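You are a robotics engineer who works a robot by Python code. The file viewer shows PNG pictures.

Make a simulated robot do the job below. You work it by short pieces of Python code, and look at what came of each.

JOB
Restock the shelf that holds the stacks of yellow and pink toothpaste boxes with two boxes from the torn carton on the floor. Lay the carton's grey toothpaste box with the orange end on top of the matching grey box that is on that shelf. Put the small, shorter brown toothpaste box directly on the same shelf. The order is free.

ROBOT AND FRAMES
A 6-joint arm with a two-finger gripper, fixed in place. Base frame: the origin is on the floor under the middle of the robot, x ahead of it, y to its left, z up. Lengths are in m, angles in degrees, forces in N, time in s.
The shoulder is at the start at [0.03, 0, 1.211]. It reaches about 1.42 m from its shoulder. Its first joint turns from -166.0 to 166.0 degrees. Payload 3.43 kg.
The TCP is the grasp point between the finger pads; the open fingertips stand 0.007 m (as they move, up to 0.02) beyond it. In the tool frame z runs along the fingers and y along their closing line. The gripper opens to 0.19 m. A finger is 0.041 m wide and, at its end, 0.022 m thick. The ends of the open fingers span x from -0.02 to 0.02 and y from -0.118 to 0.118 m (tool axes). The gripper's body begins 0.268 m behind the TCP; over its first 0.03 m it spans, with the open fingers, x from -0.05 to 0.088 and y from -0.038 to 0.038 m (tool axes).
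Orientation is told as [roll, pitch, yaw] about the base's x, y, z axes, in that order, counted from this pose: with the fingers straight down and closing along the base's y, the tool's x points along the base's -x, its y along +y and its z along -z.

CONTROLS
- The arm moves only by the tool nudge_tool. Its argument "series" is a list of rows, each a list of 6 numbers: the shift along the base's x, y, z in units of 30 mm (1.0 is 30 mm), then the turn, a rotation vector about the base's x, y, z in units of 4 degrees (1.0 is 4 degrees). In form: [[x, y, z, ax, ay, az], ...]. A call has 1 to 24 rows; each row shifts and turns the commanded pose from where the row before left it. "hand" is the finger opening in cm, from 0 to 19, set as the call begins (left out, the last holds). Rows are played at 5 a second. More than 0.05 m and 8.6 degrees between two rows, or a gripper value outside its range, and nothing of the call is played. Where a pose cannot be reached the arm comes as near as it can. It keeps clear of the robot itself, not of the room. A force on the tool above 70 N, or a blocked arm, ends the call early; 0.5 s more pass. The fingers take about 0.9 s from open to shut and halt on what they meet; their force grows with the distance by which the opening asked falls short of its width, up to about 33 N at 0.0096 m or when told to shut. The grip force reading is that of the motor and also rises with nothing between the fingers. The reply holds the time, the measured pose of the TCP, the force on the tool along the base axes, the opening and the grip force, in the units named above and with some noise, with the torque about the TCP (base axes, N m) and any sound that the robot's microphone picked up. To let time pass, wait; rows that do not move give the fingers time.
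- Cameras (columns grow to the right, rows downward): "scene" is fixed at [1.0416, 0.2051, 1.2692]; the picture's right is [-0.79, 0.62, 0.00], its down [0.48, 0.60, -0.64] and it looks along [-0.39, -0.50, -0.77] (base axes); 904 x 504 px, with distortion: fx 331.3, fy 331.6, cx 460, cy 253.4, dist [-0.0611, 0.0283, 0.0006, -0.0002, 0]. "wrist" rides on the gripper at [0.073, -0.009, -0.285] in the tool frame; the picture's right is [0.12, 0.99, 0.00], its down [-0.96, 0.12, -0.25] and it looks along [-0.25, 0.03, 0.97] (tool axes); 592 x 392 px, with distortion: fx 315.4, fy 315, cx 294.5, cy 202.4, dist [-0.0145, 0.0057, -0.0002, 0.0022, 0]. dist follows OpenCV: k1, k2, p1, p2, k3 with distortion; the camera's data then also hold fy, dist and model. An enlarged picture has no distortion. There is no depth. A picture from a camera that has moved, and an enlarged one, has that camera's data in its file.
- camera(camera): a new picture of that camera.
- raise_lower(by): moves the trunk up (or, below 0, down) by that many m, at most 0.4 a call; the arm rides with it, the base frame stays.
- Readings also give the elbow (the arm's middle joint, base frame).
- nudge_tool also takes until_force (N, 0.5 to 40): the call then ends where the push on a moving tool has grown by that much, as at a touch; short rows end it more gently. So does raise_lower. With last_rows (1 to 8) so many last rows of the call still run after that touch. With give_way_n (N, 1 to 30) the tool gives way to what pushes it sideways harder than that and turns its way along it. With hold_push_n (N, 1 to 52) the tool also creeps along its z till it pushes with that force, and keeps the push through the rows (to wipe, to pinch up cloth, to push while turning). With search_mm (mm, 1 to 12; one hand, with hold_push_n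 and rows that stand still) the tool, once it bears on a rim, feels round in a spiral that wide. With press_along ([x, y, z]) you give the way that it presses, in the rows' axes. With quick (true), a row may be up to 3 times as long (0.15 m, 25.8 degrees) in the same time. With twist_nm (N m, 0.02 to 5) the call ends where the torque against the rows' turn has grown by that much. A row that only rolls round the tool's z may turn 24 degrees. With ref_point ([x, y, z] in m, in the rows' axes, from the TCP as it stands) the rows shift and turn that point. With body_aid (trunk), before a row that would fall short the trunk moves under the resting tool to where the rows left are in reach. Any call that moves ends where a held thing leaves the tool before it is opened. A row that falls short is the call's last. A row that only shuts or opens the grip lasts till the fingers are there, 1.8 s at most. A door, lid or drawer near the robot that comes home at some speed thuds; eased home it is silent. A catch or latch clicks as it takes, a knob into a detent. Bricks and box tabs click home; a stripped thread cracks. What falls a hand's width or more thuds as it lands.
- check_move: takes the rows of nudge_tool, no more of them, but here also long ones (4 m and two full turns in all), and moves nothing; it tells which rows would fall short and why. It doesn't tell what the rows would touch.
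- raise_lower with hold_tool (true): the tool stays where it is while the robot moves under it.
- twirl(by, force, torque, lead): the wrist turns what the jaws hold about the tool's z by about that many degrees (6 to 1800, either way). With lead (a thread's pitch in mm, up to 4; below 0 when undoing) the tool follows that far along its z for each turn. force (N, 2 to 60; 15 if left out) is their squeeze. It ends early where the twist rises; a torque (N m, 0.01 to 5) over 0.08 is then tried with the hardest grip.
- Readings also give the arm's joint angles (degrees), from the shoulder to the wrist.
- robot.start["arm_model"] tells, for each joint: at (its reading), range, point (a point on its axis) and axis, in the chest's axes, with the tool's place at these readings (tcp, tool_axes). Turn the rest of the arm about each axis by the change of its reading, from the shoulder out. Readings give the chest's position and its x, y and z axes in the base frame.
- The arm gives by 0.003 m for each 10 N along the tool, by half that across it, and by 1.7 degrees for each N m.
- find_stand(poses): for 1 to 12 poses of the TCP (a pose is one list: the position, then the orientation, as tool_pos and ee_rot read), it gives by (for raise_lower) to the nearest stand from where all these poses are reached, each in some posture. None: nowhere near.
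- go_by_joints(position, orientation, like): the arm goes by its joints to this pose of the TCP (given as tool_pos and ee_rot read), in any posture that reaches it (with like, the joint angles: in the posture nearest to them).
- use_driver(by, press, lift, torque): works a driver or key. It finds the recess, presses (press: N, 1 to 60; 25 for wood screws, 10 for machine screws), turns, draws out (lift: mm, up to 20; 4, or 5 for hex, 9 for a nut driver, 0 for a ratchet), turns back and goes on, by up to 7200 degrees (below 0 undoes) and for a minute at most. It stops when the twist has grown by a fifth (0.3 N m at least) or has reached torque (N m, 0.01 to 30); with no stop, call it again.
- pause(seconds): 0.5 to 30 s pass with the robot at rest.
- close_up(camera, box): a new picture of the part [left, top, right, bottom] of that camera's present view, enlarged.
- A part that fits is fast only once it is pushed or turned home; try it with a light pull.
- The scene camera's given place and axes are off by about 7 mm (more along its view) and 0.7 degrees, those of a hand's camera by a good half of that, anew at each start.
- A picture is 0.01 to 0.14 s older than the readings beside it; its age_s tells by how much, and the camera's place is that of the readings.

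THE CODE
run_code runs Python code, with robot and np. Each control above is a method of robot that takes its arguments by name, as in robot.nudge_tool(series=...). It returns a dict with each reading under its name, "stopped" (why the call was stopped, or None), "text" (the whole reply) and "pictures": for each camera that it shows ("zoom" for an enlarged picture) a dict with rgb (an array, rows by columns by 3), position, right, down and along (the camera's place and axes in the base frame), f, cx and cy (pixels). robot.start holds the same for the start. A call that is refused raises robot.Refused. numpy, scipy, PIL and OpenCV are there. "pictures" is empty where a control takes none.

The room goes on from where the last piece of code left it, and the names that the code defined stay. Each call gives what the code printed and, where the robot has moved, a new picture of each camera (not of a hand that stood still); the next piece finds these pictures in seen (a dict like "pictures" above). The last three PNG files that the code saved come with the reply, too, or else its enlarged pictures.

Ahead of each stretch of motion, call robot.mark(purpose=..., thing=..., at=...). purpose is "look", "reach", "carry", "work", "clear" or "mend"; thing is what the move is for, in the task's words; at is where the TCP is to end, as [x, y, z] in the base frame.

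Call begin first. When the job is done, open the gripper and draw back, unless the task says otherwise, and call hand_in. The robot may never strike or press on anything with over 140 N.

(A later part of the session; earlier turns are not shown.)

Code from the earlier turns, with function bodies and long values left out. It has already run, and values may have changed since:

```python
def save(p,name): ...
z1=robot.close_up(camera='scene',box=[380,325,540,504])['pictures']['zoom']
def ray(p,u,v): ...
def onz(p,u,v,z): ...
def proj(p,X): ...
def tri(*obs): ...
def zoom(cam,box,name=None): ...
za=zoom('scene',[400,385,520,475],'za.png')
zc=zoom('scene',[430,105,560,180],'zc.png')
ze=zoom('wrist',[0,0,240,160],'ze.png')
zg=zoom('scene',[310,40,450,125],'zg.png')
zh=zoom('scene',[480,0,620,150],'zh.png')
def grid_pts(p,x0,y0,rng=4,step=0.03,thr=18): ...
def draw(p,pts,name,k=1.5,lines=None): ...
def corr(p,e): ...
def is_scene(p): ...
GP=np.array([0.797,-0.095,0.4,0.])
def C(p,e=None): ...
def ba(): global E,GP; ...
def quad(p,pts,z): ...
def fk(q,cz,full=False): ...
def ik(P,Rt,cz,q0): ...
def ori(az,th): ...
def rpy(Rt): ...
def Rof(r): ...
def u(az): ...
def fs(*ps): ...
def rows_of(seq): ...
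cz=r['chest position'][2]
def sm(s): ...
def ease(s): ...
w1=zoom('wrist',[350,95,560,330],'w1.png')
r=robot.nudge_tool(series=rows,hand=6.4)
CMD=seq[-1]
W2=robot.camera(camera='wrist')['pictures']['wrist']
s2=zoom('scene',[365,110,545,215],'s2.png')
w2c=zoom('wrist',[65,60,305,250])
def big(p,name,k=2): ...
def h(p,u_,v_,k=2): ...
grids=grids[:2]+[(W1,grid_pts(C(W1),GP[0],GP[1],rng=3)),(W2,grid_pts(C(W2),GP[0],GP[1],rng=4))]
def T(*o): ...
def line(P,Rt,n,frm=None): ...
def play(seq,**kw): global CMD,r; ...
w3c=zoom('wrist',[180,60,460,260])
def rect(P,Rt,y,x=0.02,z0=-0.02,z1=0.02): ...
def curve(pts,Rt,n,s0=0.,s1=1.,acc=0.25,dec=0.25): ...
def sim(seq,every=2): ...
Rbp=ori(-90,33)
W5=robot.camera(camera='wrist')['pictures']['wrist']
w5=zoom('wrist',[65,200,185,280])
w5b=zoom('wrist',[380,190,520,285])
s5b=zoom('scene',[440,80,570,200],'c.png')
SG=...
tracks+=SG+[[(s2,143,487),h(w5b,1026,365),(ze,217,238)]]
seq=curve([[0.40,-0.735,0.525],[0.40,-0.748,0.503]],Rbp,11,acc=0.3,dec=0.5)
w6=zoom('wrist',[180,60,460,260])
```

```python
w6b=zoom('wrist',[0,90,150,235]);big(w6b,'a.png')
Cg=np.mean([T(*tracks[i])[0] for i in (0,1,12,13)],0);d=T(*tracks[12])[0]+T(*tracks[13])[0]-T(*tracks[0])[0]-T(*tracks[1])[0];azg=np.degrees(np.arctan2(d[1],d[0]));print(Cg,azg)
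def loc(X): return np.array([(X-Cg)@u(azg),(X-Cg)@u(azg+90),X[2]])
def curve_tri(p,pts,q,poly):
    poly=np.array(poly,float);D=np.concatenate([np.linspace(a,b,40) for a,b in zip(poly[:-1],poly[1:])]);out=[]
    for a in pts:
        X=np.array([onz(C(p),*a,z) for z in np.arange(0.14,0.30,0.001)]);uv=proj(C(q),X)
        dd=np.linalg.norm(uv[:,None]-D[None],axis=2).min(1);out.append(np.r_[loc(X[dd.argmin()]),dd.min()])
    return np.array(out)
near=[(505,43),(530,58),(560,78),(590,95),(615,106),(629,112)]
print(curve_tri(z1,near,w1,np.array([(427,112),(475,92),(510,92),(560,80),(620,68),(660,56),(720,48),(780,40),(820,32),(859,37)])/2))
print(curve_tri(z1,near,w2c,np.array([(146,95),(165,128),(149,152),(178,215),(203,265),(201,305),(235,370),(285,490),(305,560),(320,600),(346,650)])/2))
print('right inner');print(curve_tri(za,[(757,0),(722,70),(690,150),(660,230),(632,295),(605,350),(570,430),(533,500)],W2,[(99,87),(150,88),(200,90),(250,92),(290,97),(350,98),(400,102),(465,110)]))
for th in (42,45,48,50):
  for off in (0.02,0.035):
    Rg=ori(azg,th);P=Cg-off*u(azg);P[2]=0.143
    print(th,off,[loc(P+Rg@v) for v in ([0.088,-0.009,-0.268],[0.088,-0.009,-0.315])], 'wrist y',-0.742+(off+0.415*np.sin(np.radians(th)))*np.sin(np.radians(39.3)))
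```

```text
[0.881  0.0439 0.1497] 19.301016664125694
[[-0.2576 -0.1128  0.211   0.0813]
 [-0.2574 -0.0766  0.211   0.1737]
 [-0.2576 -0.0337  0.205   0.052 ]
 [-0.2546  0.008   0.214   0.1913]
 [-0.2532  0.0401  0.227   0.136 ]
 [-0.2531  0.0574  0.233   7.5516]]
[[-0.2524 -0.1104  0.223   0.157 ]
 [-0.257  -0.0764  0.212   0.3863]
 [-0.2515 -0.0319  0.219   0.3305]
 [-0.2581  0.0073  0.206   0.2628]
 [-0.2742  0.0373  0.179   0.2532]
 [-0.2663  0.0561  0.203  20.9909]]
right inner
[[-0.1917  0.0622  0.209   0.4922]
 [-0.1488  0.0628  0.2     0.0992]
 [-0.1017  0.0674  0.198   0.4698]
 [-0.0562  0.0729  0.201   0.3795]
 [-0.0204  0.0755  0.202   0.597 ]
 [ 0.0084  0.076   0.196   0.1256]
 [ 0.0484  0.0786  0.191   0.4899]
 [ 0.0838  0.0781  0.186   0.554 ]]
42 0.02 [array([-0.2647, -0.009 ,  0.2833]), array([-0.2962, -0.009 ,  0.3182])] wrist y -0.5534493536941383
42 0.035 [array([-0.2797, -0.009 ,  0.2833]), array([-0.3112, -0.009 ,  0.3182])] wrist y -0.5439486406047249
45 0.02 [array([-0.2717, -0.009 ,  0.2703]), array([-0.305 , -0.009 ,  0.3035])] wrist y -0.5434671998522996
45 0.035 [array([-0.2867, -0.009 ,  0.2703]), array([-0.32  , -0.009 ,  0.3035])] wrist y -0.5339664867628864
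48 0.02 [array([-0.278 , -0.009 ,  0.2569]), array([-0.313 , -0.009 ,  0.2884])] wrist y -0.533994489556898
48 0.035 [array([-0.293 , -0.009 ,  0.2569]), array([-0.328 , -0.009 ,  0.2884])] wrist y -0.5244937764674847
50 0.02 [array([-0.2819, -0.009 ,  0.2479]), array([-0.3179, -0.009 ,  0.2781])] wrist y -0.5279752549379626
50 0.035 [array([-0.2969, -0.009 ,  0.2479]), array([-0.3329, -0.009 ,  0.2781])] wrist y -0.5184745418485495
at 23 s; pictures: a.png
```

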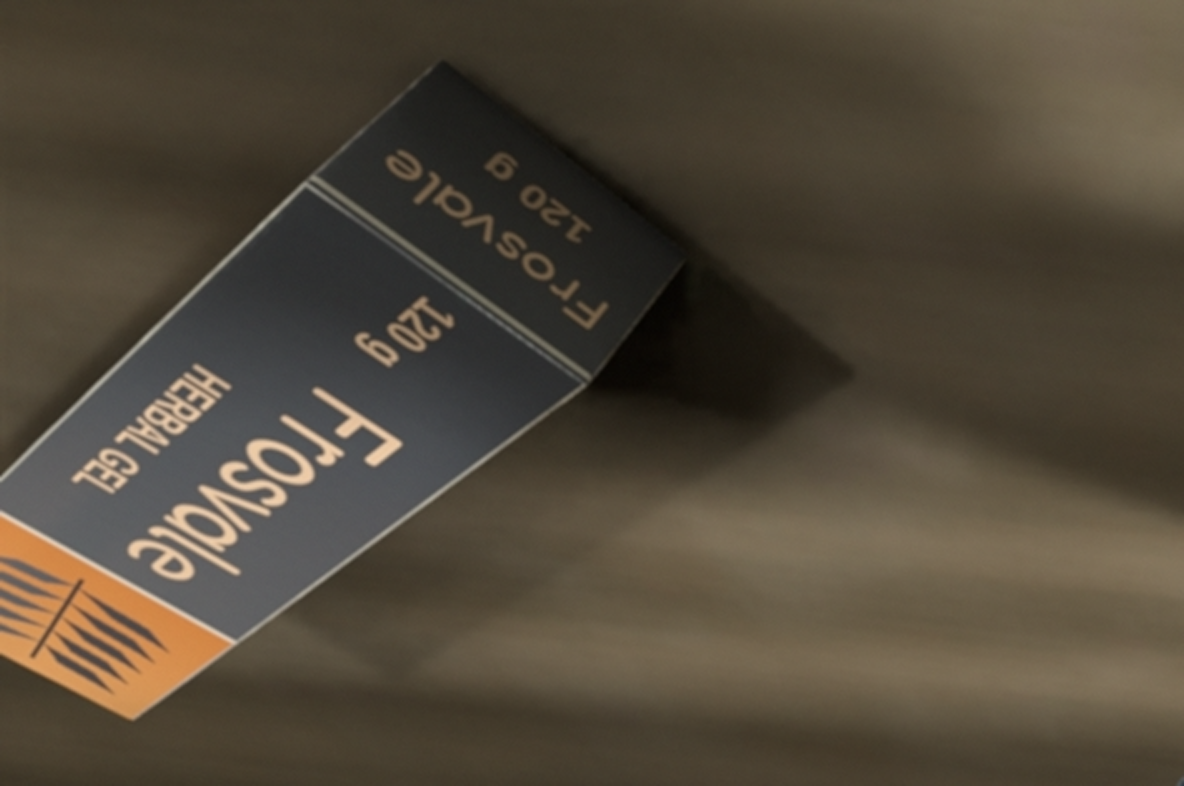

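```python
SG[0]+=[h(w6b,589,381)];SG[1]+=[h(w6b,309,178)];SG[3]+=[h(w6b,134,721)];SG[4]+=[h(w6b,686,260)];SG[5]+=[h(w6b,442,61)]
ba()
for t in SG: print(*T(*t))
CMD=(np.array([0.40,-0.748,0.4875]),Rbp)
robot.mark(purpose='clear',thing='small brown toothpaste box',at=[0.405,-0.62,0.56])
play([CMD],hand=6.2)
play(curve([[0.40,-0.705,0.56],[0.405,-0.62,0.56]],Rbp,7,acc=0.5,dec=0.15))
Rg=ori(azg,48);Pg=Cg-0.022*u(azg);Pg[2]=0.145
Pgpre=Pg-0.075*u(azg)+[0,0,0.115]
seq=curve([[0.44,-0.48,0.56],Pgpre-0.07*u(azg)+[0,0,0.14],Pgpre],Rg,23,0.05,0.92,acc=0.12,dec=0.3)
sim(seq)
s7=zoom('scene',[365,110,545,215],'s7.png')
```

```text
E [ 0.0012 -0.0018 -0.0013  0.0096 -0.0025 -0.0126 -0.0033 -0.0002 -0.0086
 -0.003  -0.0003 -0.0015] grid [ 0.799  -0.0985  0.4009  0.001 ] rms 0.32293441920122073
[ 0.2225 -0.7131  0.4964] [0.0001, 0.0007, 0.0006]
[ 0.1952 -0.6787  0.4972] [0.0007, 0.0006, 0.0011]
[ 0.0663 -0.7838  0.5003] [0.0002, 0.0002]
[ 0.0916 -0.8209  0.498 ] [0.0009, 0.001, 0.0008]
[ 0.2213 -0.7146  0.461 ] [0.0006, 0.0002, 0.0005]
[ 0.1941 -0.6805  0.4613] [0.0005, 0.0005, 0.0006]
time_s: 23.3
tool_pos: [0.4003, -0.7488, 0.487]
ee_rot: [0.1, -32.9, -90.2]
wrist_force: [0.8, -0.2, 0.7]
mean force: [-0.3, 0.17, 0.65]
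moment: [0.03, 0.04, -0.05]
opening: 0.0623
grip_force: 0.1
joint angles: [54.6, 62.6, 0.0, 108.1, 46.4, -25.9, -12.4]
elbow: [0.3332, -0.4299, 1.2527]
joints allow a turn about the tool's z of: [180.0, -160.0]
trunk travel left (down, up): [-0.009, 0.431]
chest position: [0.0011, -0.0007, 1.0309]
chest axes: [[1.0, 0.0, -0.0007], [0.0, 1.0, 0.0001], [0.0007, -0.0001, 1.0]]
time_s: 25.2
tool_pos: [0.4058, -0.6207, 0.5582]
ee_rot: [0.0, -33.1, -90.2]
wrist_force: [-0.2, -0.4, 0.6]
moment: [0.01, -0.01, -0.02]
opening: 0.0623
grip_force: 0.1
joint angles: [46.4, 53.3, 0.0, 124.6, 46.0, -31.7, -2.6]
elbow: [0.3644, -0.3508, 1.3362]
joints allow a turn about the tool's z of: [170.0, -170.0]
trunk travel left (down, up): [-0.009, 0.431]
chest position: [0.001, -0.0008, 1.0309]
chest axes: [[1.0, 0.0, -0.0006], [0.0, 1.0, 0.0002], [0.0006, -0.0002, 1.0]]
[ 0.415 -0.586  0.559] [  0. -33. -90.] [ 43.  53.  -0. 127.  47. -33.  -0.] w [ 0.415 -0.36   0.907] 0.0
[ 0.445 -0.505  0.549] [  1. -34. -84.] [ 36.  54.  -0. 134.  38. -40.  11.] w [ 0.411 -0.277  0.894] 0.0
[ 0.482 -0.424  0.533] [  3. -35. -72.] [ 29.  58.  -0. 141.  27. -51.  18.] w [ 0.391 -0.203  0.871] 0.0
[ 0.524 -0.346  0.512] [  4. -37. -57.] [ 24.  64.  -0. 145.  17. -64.  19.] w [ 0.363 -0.151  0.841] 0.0
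[ 0.567 -0.27   0.488] [  5. -40. -41.] [ 22.  70.  -0. 146.   7. -76.  13.] w [ 0.342 -0.124  0.804] 0.0
[ 0.612 -0.196  0.461] [  5. -43. -23.] [ 21.  75.  -0. 143.  -3. -81.   2.] w [ 0.34  -0.118  0.764] 0.0
[ 0.659 -0.125  0.427] [  4. -45.  -6.] [ 20.  79.  -0. 137. -13. -80.  -7.] w [ 0.363 -0.12   0.719] 0.0
[ 0.706 -0.062  0.383] [  2. -47.   8.] [ 17.  82.  -0. 128. -21. -74. -13.] w [ 0.408 -0.119  0.666] 0.0
[ 0.747 -0.017  0.333] [  0. -48.  18.] [ 15.  86.  -0. 118. -25. -69. -13.] w [ 0.455 -0.112  0.611] 0.0
[0.774 0.004 0.29 ] [  0. -48.  19.] [ 12.  90.  -0. 111. -25. -66. -11.] w [ 0.483 -0.098  0.568] 0.0
[0.787 0.011 0.265] [  0. -48.  19.] [ 11.  92.  -0. 107. -25. -64. -10.] w [ 0.496 -0.091  0.542] 0.0
[0.789 0.012 0.26 ] [  0. -48.  19.] [ 11.  92.  -0. 106. -25. -64. -10.] w [ 0.498 -0.09   0.538] 0.0
0.04540945935114358 8.912590818829113
every row is in reach
at 25 s; pictures: scene, wrist, s7.png
```

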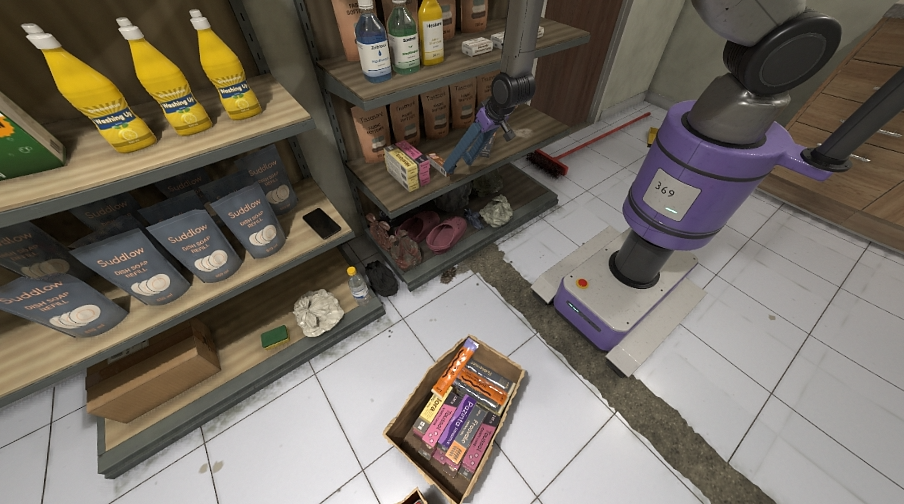

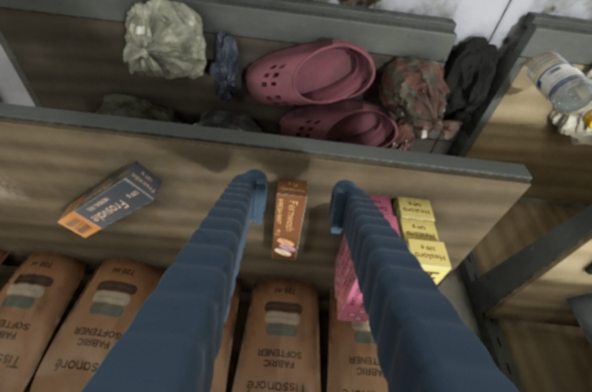

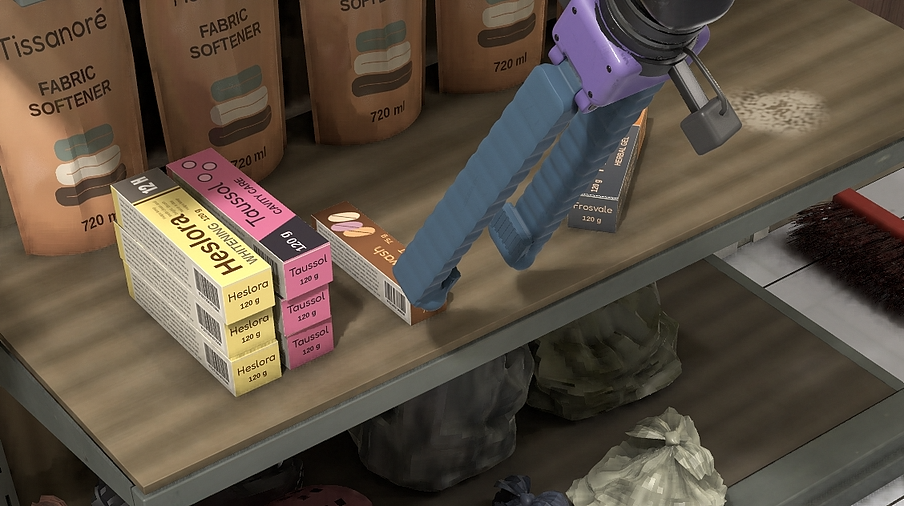

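```python
w7=zoom('wrist',[45,155,175,245]);big(w7,'a.png')
seq=curve([[0.50,-0.46,0.54],Pgpre-0.035*u(azg)+[0,-0.01,0.12],Pgpre],Rg,23,0.03,1.0,acc=0.15,dec=0.3)
sim(seq)
for P,Rt in seq[-9:]: print(loc(P),loc(P+Rt@[0.088,-0.009,-0.268]))
```

```text
[ 0.42  -0.595  0.557] [  0. -33. -90.] [ 43.  53.   0. 126.  47. -32.  -1.] w [ 0.419 -0.369  0.904] 0.0
[ 0.46  -0.527  0.544] [  1. -34. -84.] [ 37.  55.   0. 130.  41. -37.   7.] w [ 0.429 -0.299  0.89 ] 0.0
[ 0.505 -0.45   0.527] [  2. -35. -74.] [ 30.  58.   0. 135.  31. -46.  15.] w [ 0.422 -0.227  0.866] 0.0
[ 0.549 -0.373  0.505] [  4. -37. -61.] [ 24.  62.   0. 139.  21. -56.  18.] w [ 0.404 -0.17   0.837] 0.0
[ 0.593 -0.297  0.481] [  5. -39. -46.] [ 21.  68.   0. 140.  12. -67.  15.] w [ 0.386 -0.133  0.802] 0.0
[ 0.636 -0.221  0.455] [  5. -42. -30.] [ 18.  73.   0. 139.   3. -74.   8.] w [ 0.38  -0.114  0.763] 0.0
[ 0.679 -0.147  0.423] [  4. -44. -14.] [ 16.  77.   0. 134.  -6. -76.  -0.] w [ 0.392 -0.106  0.72 ] 0.0
[ 0.722 -0.077  0.383] [  3. -46.   1.] [ 14.  81.   0. 127. -14. -73.  -6.] w [ 0.423 -0.1    0.67 ] 0.0
[ 0.758 -0.024  0.334] [  1. -47.  11.] [ 12.  86.   0. 118. -20. -69.  -9.] w [ 0.46  -0.093  0.616] 0.0
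[0.779 0.002 0.292] [  0. -48.  17.] [ 11.  89.   0. 111. -23. -66. -10.] w [ 0.485 -0.089  0.571] 0.0
[0.788 0.011 0.265] [  0. -48.  19.] [ 11.  92.   0. 107. -24. -64. -10.] w [ 0.497 -0.09   0.543] 0.0
[0.789 0.012 0.26 ] [  0. -48.  19.] [ 11.  92.   0. 106. -25. -64. -10.] w [ 0.498 -0.09   0.538] 0.0
0.04564891159329835 8.12445835006615
every row is in reach
[-0.2212 -0.0867  0.4044] [-0.4587 -0.0003  0.5299]
[-0.19   -0.0616  0.3825] [-0.4372 -0.001   0.5044]
[-0.1617 -0.0398  0.3584] [-0.4147 -0.0017  0.4774]
[-0.139  -0.0235  0.3344] [-0.395  -0.0024  0.4514]
[-0.122  -0.0123  0.3117] [-0.3793 -0.0034  0.4274]
[-0.1102 -0.0055  0.2917] [-0.368  -0.005   0.4066]
[-0.1028 -0.002   0.2758] [-0.3608 -0.0067  0.3901]
[-0.0987 -0.0005  0.265 ] [-0.3567 -0.0082  0.3791]
[-0.097  0.     0.26 ] [-0.355  -0.009   0.3739]
at 25 s; pictures: scene, wrist, a.png
```

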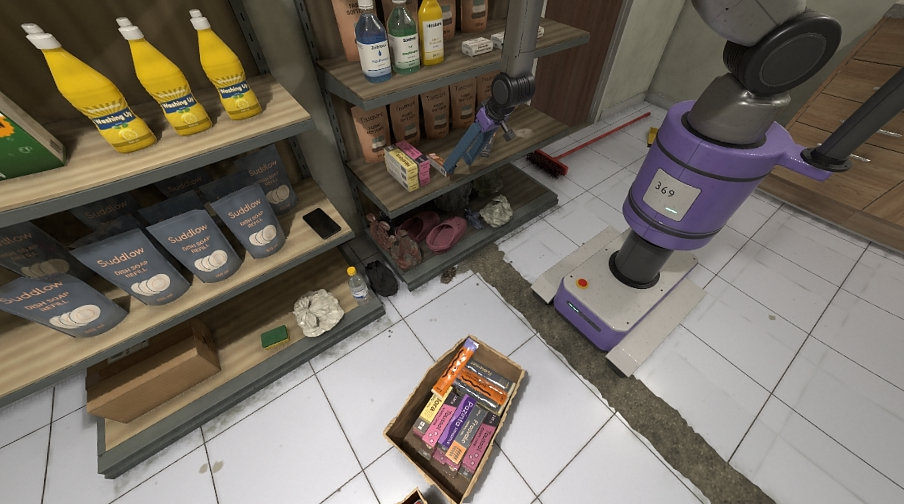

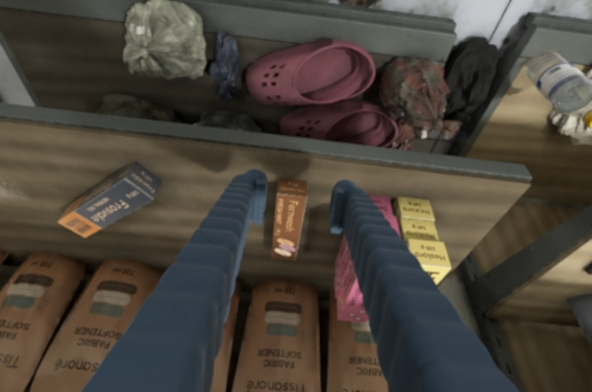

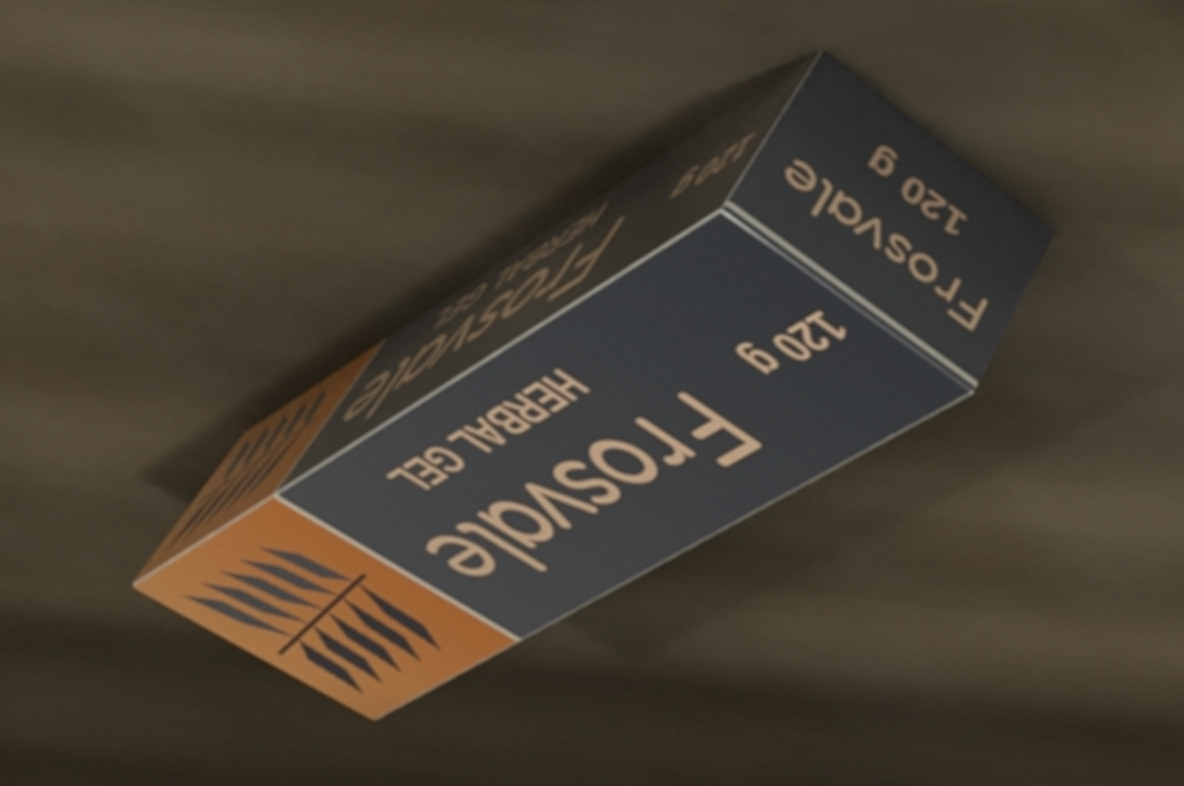

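```python
for t,a in zip(SG,[(976,388),(723,206),(132,585),(374,721),(1055,232),(822,49)]): t.append(h(w7,*a))
robot.mark(purpose='reach',thing='grey toothpaste box with the orange end',at=[float(x) for x in Pg])
play(seq)
w8=zoom('wrist',[190,60,430,250])
GT=np.array([T(*tracks[i])[0] for i in (0,1,12,13)])
draw(w8,[],'a.png',2,[proj(C(w8),GT)])
```

```text
time_s: 30.1
tool_pos: [0.79, 0.0121, 0.2596]
ee_rot: [0.6, -48.0, 18.6]
wrist_force: [0.2, 0.6, 0.7]
moment: [0.01, 0.03, -0.01]
opening: 0.0623
grip_force: 0.0
joint angles: [10.9, 92.5, 0.0, 105.5, -24.7, -63.9, -9.5]
elbow: [0.5872, -0.11, 0.9633]
joints allow a turn about the tool's z of: [180.0, -160.0]
trunk travel left (down, up): [-0.009, 0.431]
chest position: [0.0002, 0.0002, 1.0309]
chest axes: [[1.0, 0.0, -0.0011], [0.0, 1.0, 0.0], [0.0011, 0.0, 1.0]]
at 30 s; pictures: scene, wrist, a.png
```

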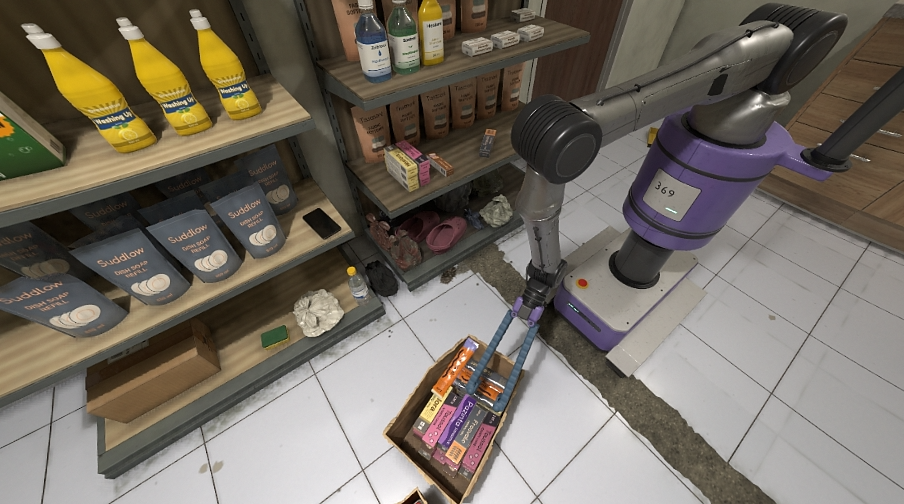

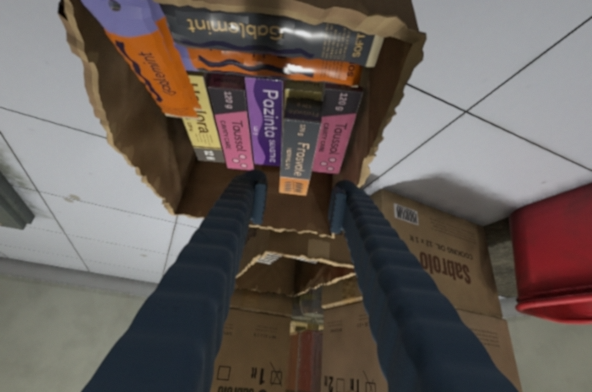

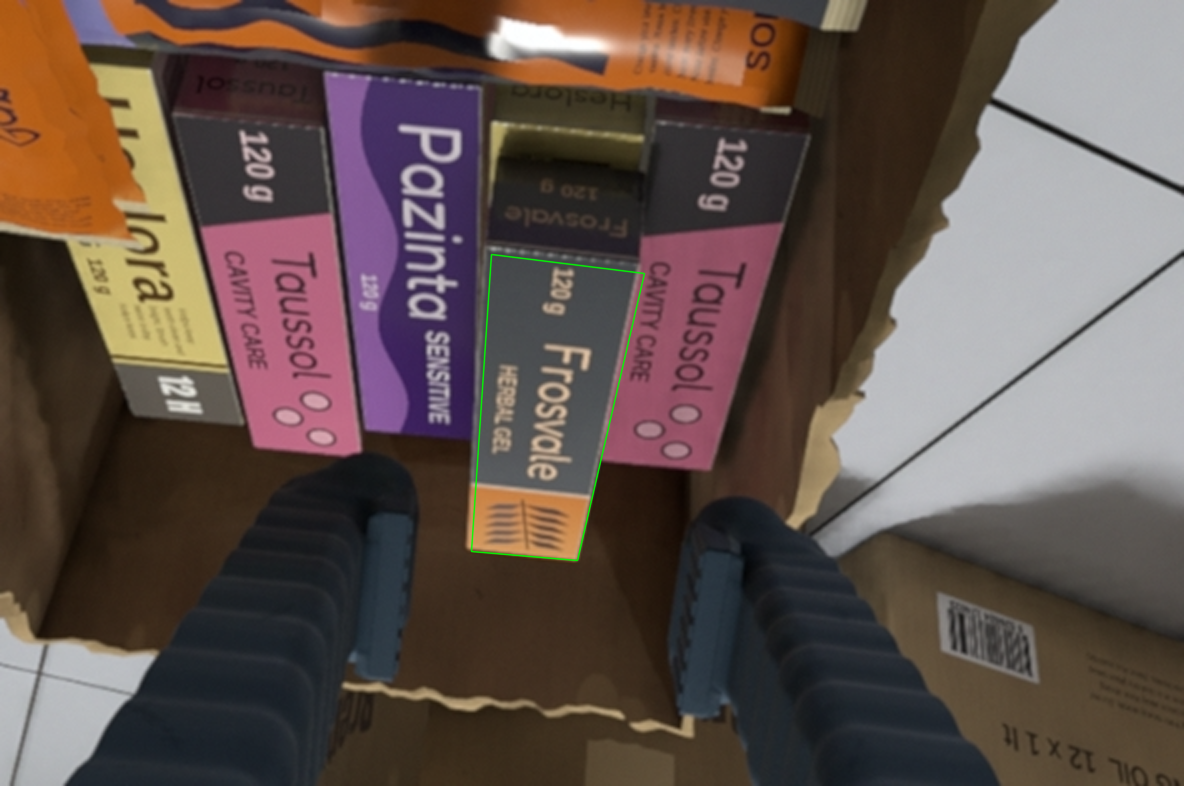

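```python
for i,a in zip((0,1,12,13),[(487,247),(640,265),(578,560),(467,549)]): tracks[i].append(h(w8,*a))
tracks[6].append(h(w8,656,118));tracks[7].append(h(w8,809,135));tracks[4].append(h(w8,325,71));tracks[5].append(h(w8,482,87))
ba()
GT=np.array([T(*tracks[i])[0] for i in (0,1,12,13)]);Cg=GT.mean(0);d=GT[2]+GT[3]-GT[0]-GT[1];azg=np.degrees(np.arctan2(d[1],d[0]));print(GT,Cg,azg)
print([loc(T(*tracks[i])[0]) for i in (4,5,6,7)], loc(T((za,531,480),h(w8,712,469))[0]))
print('wall',[loc(onz(C(w8),*h(0,*a)[1:],0.2)) for a in [(990,0),(945,150),(880,290),(815,410),(790,520)]])
s8=zoom('scene',[440,260,580,420])
P=np.array(r['tool_pos']);Rt=Rof(r)
draw(s8,[],'a.png',1.5,[proj(C(s8),[P+Rt@[0,y,z] for y,z in((0.056,0.02),(0.056,-0.05),(0.038,-0.268),(-0.038,-0.268),(-0.056,-0.05),(-0.056,0.02))])])
draw(w8,[],'b.png',2,[proj(C(w8),l) for l in (rect(P,Rt,0.031),rect(P,Rt,-0.031),GT)])
```

```text
E [ 0.0011  0.0001 -0.0005  0.011  -0.003  -0.0126 -0.0033  0.0002 -0.0077
 -0.0025 -0.0008 -0.0016] grid [ 0.7991 -0.0995  0.4004  0.0012] rms 0.3630793576105738
[[ 0.8072 -0.0061  0.1488]
 [ 0.7926  0.0347  0.1492]
 [ 0.9539  0.0915  0.1489]
 [ 0.9685  0.0508  0.1493]] [0.8805 0.0427 0.1491] 19.422971872949983
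[array([-0.1078, -0.0708,  0.1126]), array([-0.1085, -0.0278,  0.1126]), array([-0.1039,  0.0222,  0.1109]), array([-0.1053,  0.065 ,  0.1136])] [0.0682 0.0713 0.1103]
wall [array([-0.2182,  0.0645,  0.2   ]), array([-0.1848,  0.0687,  0.2   ]), array([-0.1437,  0.0689,  0.2   ]), array([-0.0972,  0.0669,  0.2   ]), array([-0.0435,  0.0741,  0.2   ])]
at 30 s; pictures: a.png, b.png
```

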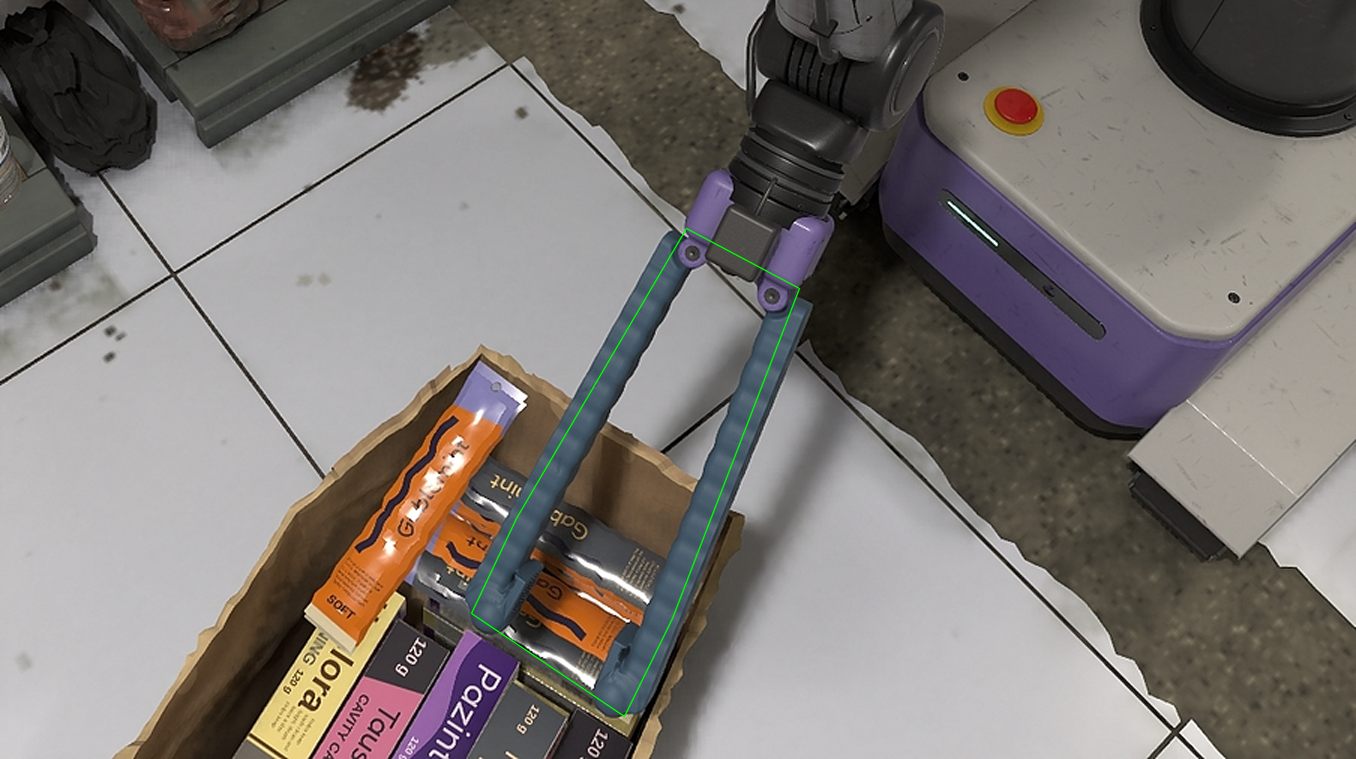

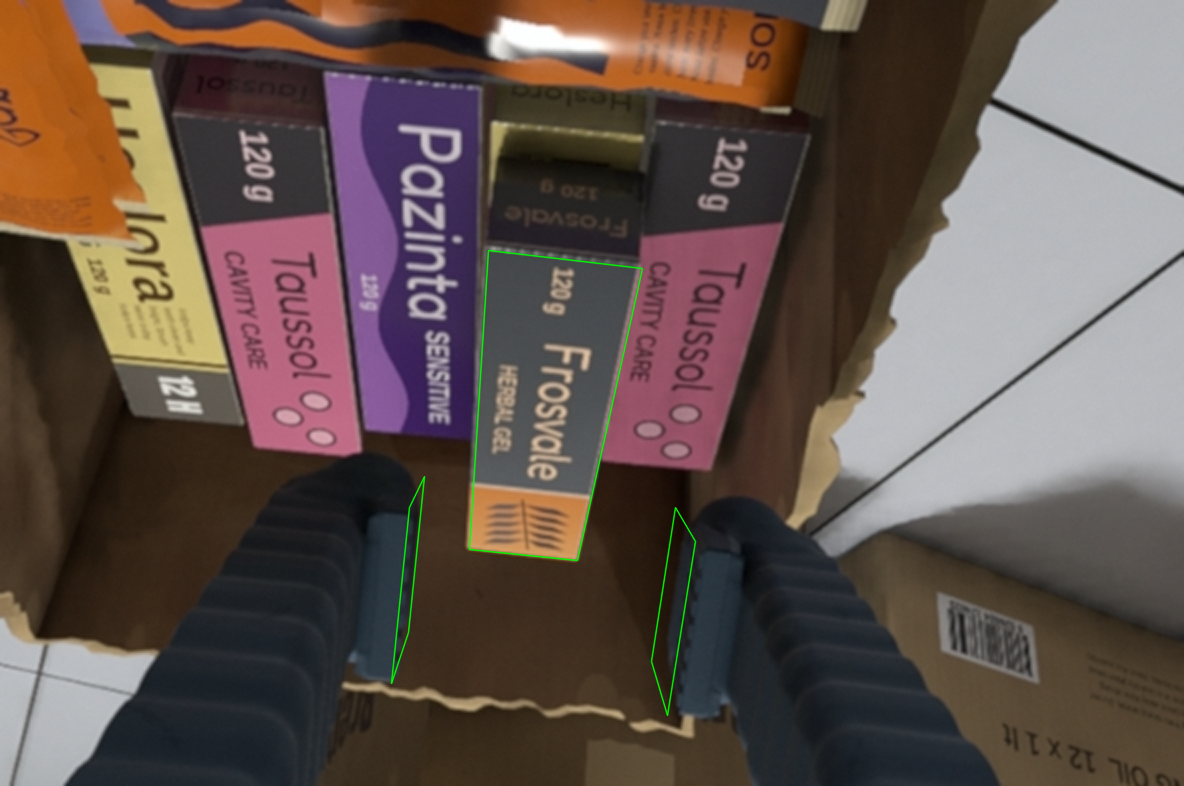

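```python
Rg=ori(azg,48);Pg=Cg-0.022*u(azg)-0.001*u(azg+90);Pg[2]=0.143
robot.mark(purpose='reach',thing='grey toothpaste box with the orange end',at=[float(x) for x in Pg])
play(line(Pg,Rg,10),hand=5.7)
w9=zoom('wrist',[180,70,440,270]);P=np.array(r['tool_pos']);Rt=Rof(r)
draw(w9,[],'a.png',2,[proj(C(w9),GT)]);s9=zoom('scene',[400,340,560,480],'s9.png');print(loc(P))
```

```text
time_s: 32.5
tool_pos: [0.8604, 0.0343, 0.1428]
ee_rot: [0.3, -48.0, 19.3]
wrist_force: [-0.3, 0.0, 0.2]
moment: [0.0, 0.0, 0.01]
opening: 0.0575
grip_force: 0.1
joint angles: [7.2, 103.5, 0.0, 82.5, -24.6, -53.4, -3.1]
elbow: [0.571, -0.0686, 0.8574]
joints allow a turn about the tool's z of: [170.0, -170.0]
trunk travel left (down, up): [-0.009, 0.431]
chest position: [0.0001, 0.0002, 1.031]
chest axes: [[1.0, 0.0, -0.001], [0.0, 1.0, 0.0], [0.001, 0.0, 1.0]]
[-0.0218 -0.0013  0.1428]
at 32 s; pictures: scene, wrist, a.png, s9.png
```

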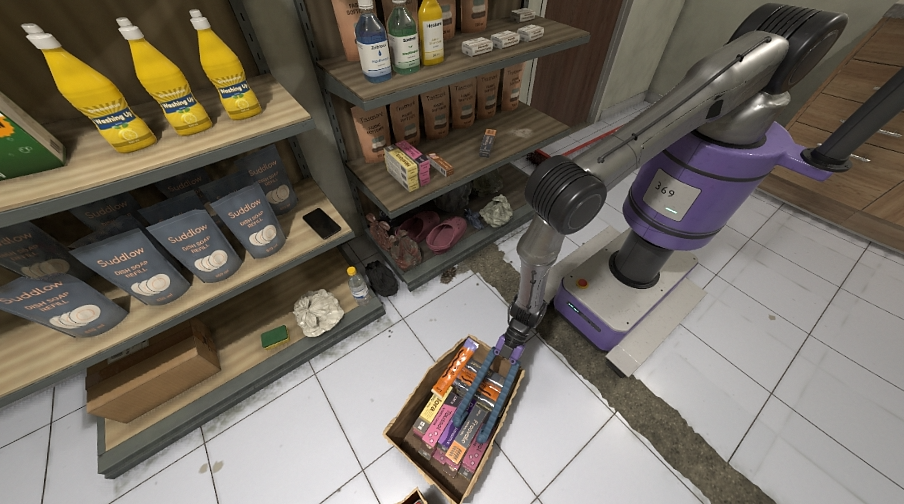

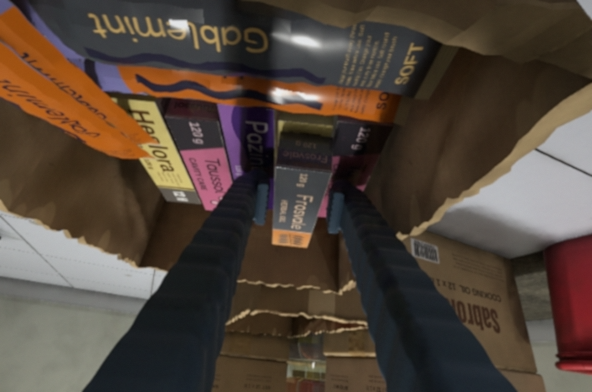

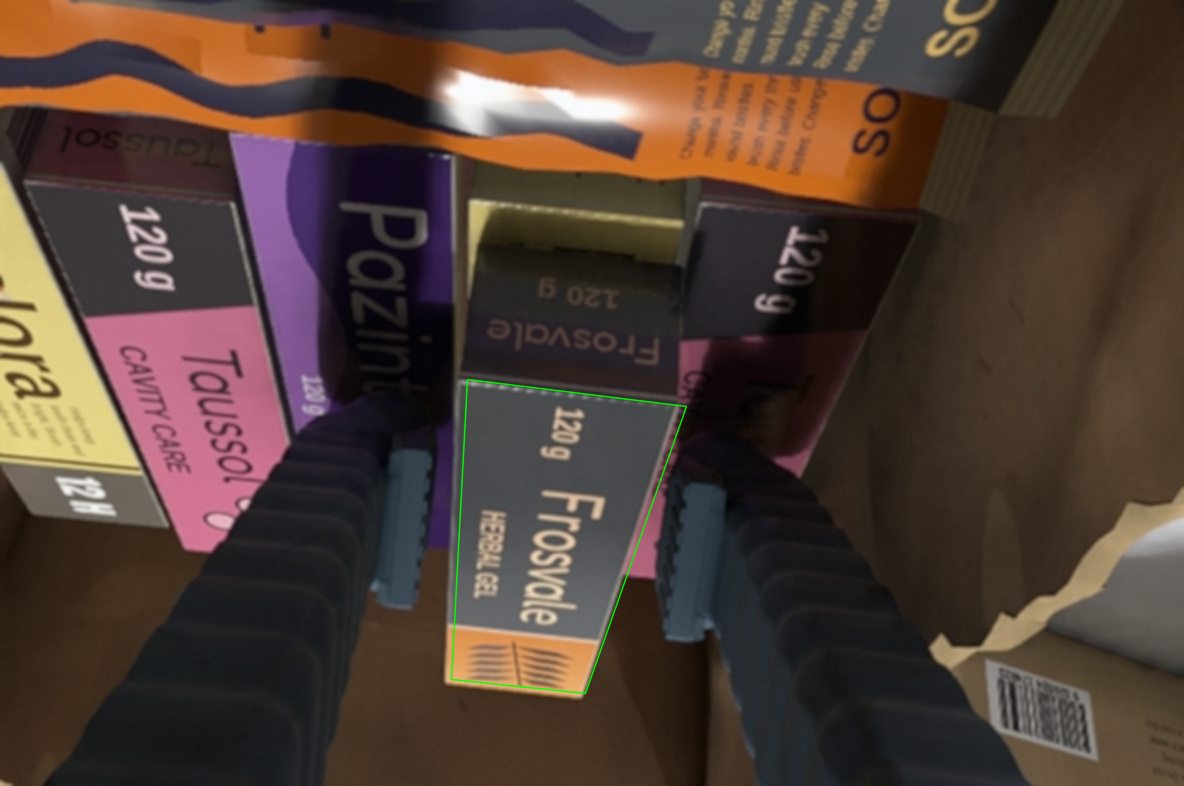

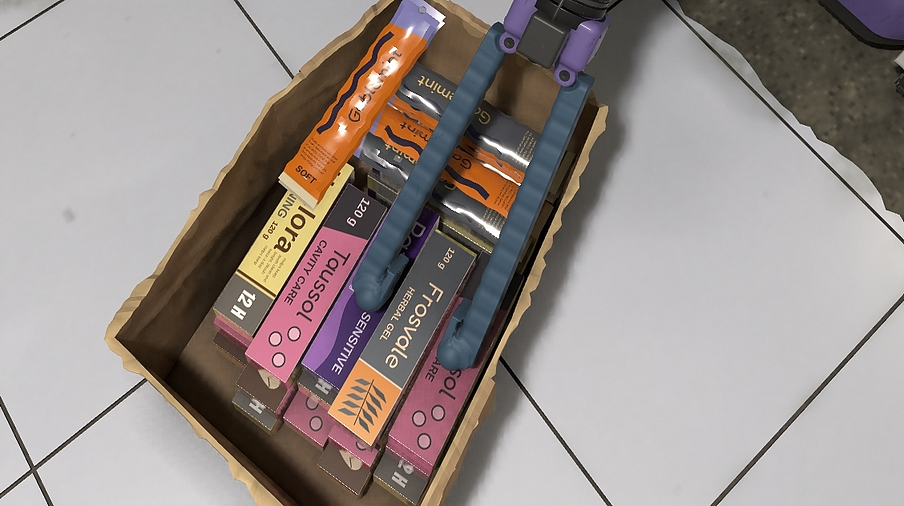

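```python
play([CMD],hand=3.4);rg_grip=r
w10=zoom('wrist',[180,70,440,270]);draw(w10,[],'a.png',2,[proj(C(w10),GT)])
ST=np.array([T(*t)[0] for t in SG]);print(ST);Cs=ST[:4].mean(0);d=ST[2]+ST[3]-ST[0]-ST[1];azs=np.degrees(np.arctan2(d[1],d[0]));print(Cs,azs)
Rs=ori(azs,48);Ps=Cs-0.022*u(azs)+[0,0,0.0295];print(Ps)
p=CMD[0];keep=CMD
seqA=curve([p+[0,0,0.05],p-0.03*u(azg)+[0,0,0.22],[0.70,-0.25,0.50],[0.55,-0.43,0.56]],ori(-70,48),24,0.15,1.0,acc=0.3,dec=0.1)
sim(seqA)
```

```text
time_s: 33.2
tool_pos: [0.8607, 0.0341, 0.143]
ee_rot: [0.4, -47.9, 19.1]
wrist_force: [0.4, -0.3, 0.7]
mean force: [-0.17, -0.24, -0.18]
moment: [0.03, -0.03, -0.03]
opening: 0.0434
grip_force: 26.4
joint angles: [7.3, 103.5, 0.0, 82.4, -24.7, -53.3, -3.0]
elbow: [0.5686, -0.0707, 0.8542]
joints allow a turn about the tool's z of: [170.0, -170.0]
trunk travel left (down, up): [-0.009, 0.431]
chest position: [0.0002, 0.0002, 1.0309]
chest axes: [[1.0, 0.0, -0.001], [0.0, 1.0, 0.0], [0.001, 0.0, 1.0]]
[[ 0.2222 -0.7148  0.4959]
 [ 0.1951 -0.6802  0.4969]
 [ 0.0644 -0.7878  0.4986]
 [ 0.0913 -0.8225  0.4978]
 [ 0.2212 -0.7161  0.4606]
 [ 0.1938 -0.682   0.4608]]
[ 0.1432 -0.7513  0.4973] -140.53460934257643
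[ 0.1602 -0.7373  0.5268]
[0.86  0.034 0.157] [ -0. -48.  19.] [  7. 102.  -0.  85. -24. -54.  -4.] w [ 0.569 -0.068  0.435] 0.0
[0.857 0.034 0.193] [ -0. -48.  19.] [  7.  98.  -0.  90. -24. -55.  -4.] w [ 0.567 -0.069  0.47 ] 0.0
[0.851 0.031 0.249] [ -0. -48.  19.] [  8.  93.  -0.  98. -24. -57.  -6.] w [ 0.56  -0.071  0.526] 0.0
[0.835 0.018 0.321] [ -0. -48.  14.] [  7.  86.  -0. 109. -18. -61.  -6.] w [ 0.536 -0.058  0.599] 0.0
[ 0.808 -0.029  0.379] [ -0. -48.   5.] [  7.  81.  -0. 118.  -9. -67.  -4.] w [ 0.5   -0.055  0.656] 0.0
[ 0.777 -0.09   0.42 ] [  0. -48.  -7.] [  7.  77.  -0. 125.   1. -70.   0.] w [ 0.471 -0.051  0.697] 0.0
[ 0.744 -0.155  0.452] [  0. -48. -21.] [  6.  74.  -0. 130.  12. -71.   6.] w [ 0.456 -0.045  0.73 ] 0.0
[ 0.706 -0.219  0.481] [  0. -48. -35.] [  6.  71.  -0. 132.  23. -69.  12.] w [ 0.453 -0.042  0.758] 0.0
[ 0.664 -0.282  0.506] [  0. -48. -48.] [  7.  68.  -0. 133.  33. -65.  15.] w [ 0.459 -0.052  0.784] 0.0
[ 0.619 -0.343  0.53 ] [  0. -48. -59.] [ 10.  65.  -0. 134.  40. -62.  16.] w [ 0.462 -0.078  0.807] 0.0
[ 0.572 -0.404  0.551] [ -0. -48. -68.] [ 16.  62.  -0. 135.  43. -60.  16.] w [ 0.454 -0.118  0.829] 0.0
[ 0.55 -0.43  0.56] [  0. -48. -70.] [ 19.  61.  -0. 136.  42. -60.  15.] w [ 0.445 -0.14   0.838] 0.0
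0.03984991326754493 7.0200124649951885
every row is in reach
at 33 s; pictures: scene, wrist, a.png
```

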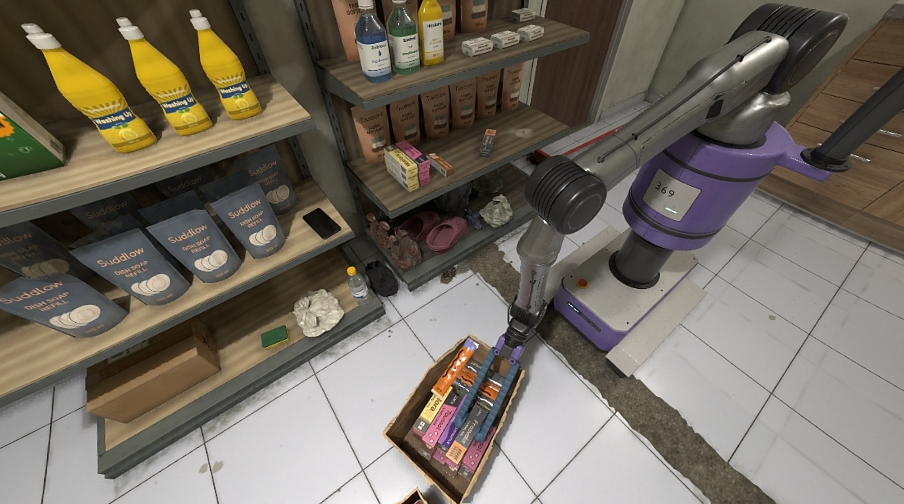

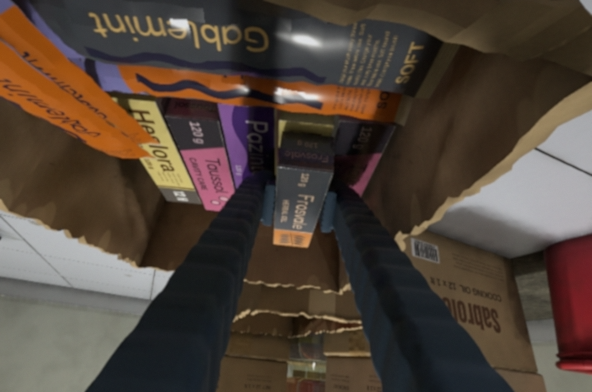

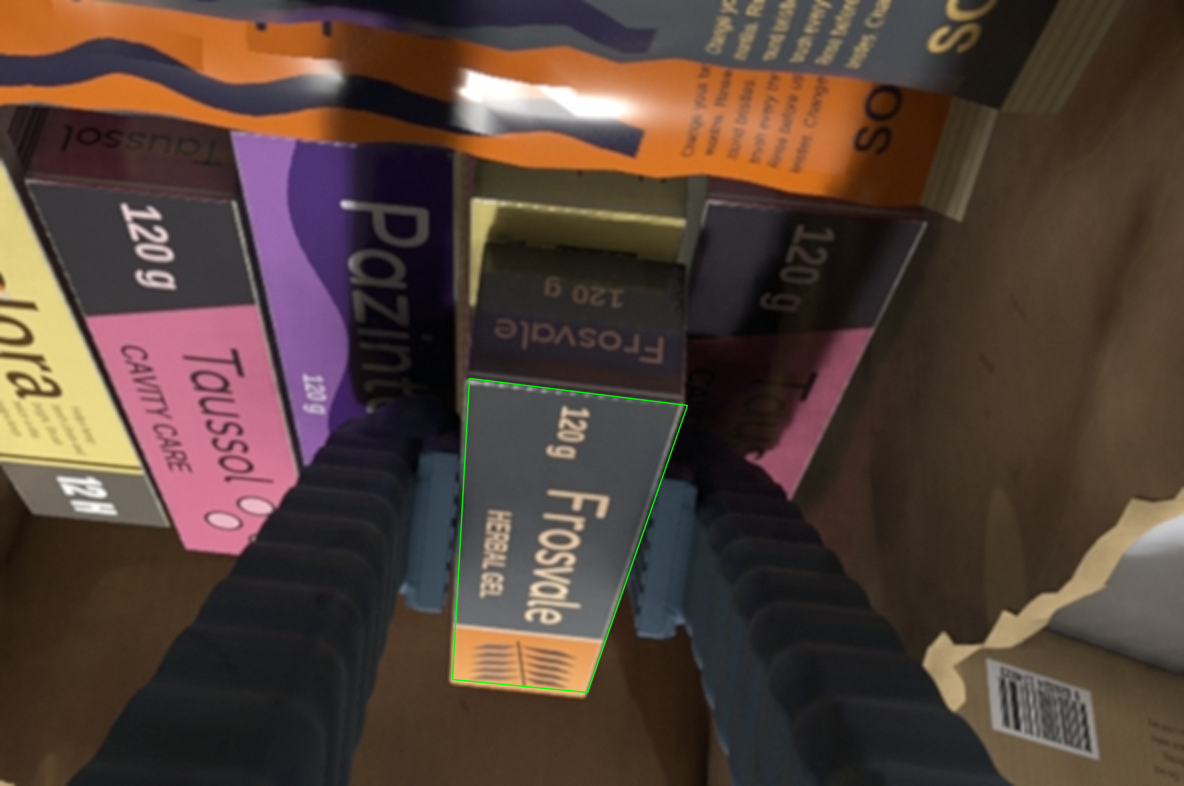

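```python
robot.mark(purpose='carry',thing='grey toothpaste box with the orange end',at=[float(x) for x in Ps])
Pspre=Ps-0.035*u(azs)+[0,0.015,0.028]
CMD=seqA[-1];seqB=curve([[0.41,-0.585,0.58],Pspre],Rs,17,0.0,0.95,acc=0.12,dec=0.4);A=np.array(rows_of([CMD]+seqB));CMD=keep
q=np.array([19,61,0,136,42,-60,15.]);ok=np.linalg.norm(A[:,:3],axis=1).max()*.03<0.05 and np.linalg.norm(A[:,3:],axis=1).max()*4<8.6
for P,Rt in seqB:
    q,e=ik(P,Rt,cz-0.004,q);pts=fk(q,cz-0.004,True)[2];print(P,q.round(0),pts[5]);ok=ok and q[3]<145 and pts[5][1]>-0.52
print(ok)
if ok:
    play(seqA)
    if not r['stopped'] and r['opening']>0.04: play(seqB)
    w11=zoom('wrist',[180,70,440,270]);draw(w11,[],'a.png',2,[proj(C(w11),ST[:4]),proj(C(w10),GT)])
    s11=zoom('scene',[400,40,580,200],'s11.png')
```

```text
[ 0.5433 -0.4374  0.5609] [ 20.  61.   0. 136.  42. -60.  15.] [ 0.4415 -0.1462  0.8386]
[ 0.525  -0.4566  0.5631] [ 22.  61.   0. 136.  42. -60.  15.] [ 0.4362 -0.1613  0.8408]
[ 0.4999 -0.4817  0.5655] [ 24.  61.   0. 135.  45. -59.  15.] [ 0.435  -0.1801  0.8432]
[ 0.4738 -0.5059  0.5672] [ 26.  60.   0. 134.  49. -57.  14.] [ 0.4395 -0.1994  0.8449]
[ 0.447  -0.5293  0.5683] [ 28.  60.   0. 132.  54. -54.  13.] [ 0.4483 -0.2209  0.846 ]
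[ 0.4195 -0.5518  0.5688] [ 30.  60.   0. 129.  61. -52.  10.] [ 0.4593 -0.246   0.8465]
[ 0.3913 -0.5736  0.5687] [ 32.  60.  -0. 126.  69. -50.   7.] [ 0.4707 -0.2755  0.8464]
[ 0.3625 -0.5945  0.5681] [ 35.  60.  -0. 122.  76. -48.   2.] [ 0.4801 -0.3093  0.8457]
[ 0.3331 -0.6146  0.5669] [ 37.  60.  -0. 118.  84. -48.  -2.] [ 0.4857 -0.3465  0.8446]
[ 0.3033 -0.6339  0.5652] [ 40.  61.  -0. 115.  90. -48.  -6.] [ 0.486  -0.3854  0.8429]
[ 0.2743 -0.6517  0.5632] [ 43.  61.  -0. 112.  95. -48.  -9.] [ 0.4805 -0.4224  0.8408]
[ 0.2492 -0.6664  0.5611] [ 46.  62.  -0. 110.  98. -49. -11.] [ 0.4709 -0.452   0.8387]
[ 0.2282 -0.6782  0.5591] [ 48.  62.  -0. 108.  99. -49. -12.] [ 0.4596 -0.4743  0.8368]
[ 0.2115 -0.6873  0.5574] [ 50.  63.  -0. 108.  99. -49. -13.] [ 0.4485 -0.49    0.8351]
[ 0.199  -0.6939  0.5561] [ 51.  63.  -0. 108.  98. -49. -13.] [ 0.4372 -0.4979  0.8338]
[ 0.191  -0.6982  0.5552] [ 52.  63.  -0. 108.  97. -49. -13.] [ 0.4291 -0.5022  0.8329]
[ 0.1873 -0.7001  0.5548] [ 52.  63.  -0. 108.  97. -48. -12.] [ 0.4254 -0.5041  0.8325]
True
time_s: 38.5
tool_pos: [0.549, -0.4304, 0.5589]
ee_rot: [0.2, -47.9, -70.0]
wrist_force: [0.0, 0.0, -1.9]
moment: [0.0, 0.02, -0.01]
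opening: 0.0434
grip_force: 26.5
joint angles: [19.0, 61.7, 0.0, 135.9, 41.4, -60.3, 15.9]
elbow: [0.5238, -0.17, 1.2618]
joints allow a turn about the tool's z of: [150.0, -180.0]
trunk travel left (down, up): [-0.009, 0.431]
chest position: [0.0002, 0.0001, 1.0309]
chest axes: [[1.0, 0.0, -0.001], [0.0, 1.0, 0.0001], [0.001, -0.0001, 1.0]]
time_s: 42.4
tool_pos: [0.1883, -0.6999, 0.5541]
ee_rot: [0.0, -48.2, -140.6]
wrist_force: [-0.9, 0.1, -2.1]
moment: [-0.01, -0.05, 0.01]
opening: 0.0434
grip_force: 25.5
joint angles: [51.8, 63.0, 0.0, 107.9, 96.9, -48.6, -12.2]
elbow: [0.3552, -0.4126, 1.2496]
joints allow a turn about the tool's z of: [180.0, -160.0]
trunk travel left (down, up): [-0.009, 0.431]
chest position: [-0.0001, 0.0001, 1.0309]
chest axes: [[1.0, 0.0, -0.0007], [0.0, 1.0, 0.0001], [0.0007, -0.0001, 1.0]]
at 42 s; pictures: scene, wrist, a.png, s11.png
```

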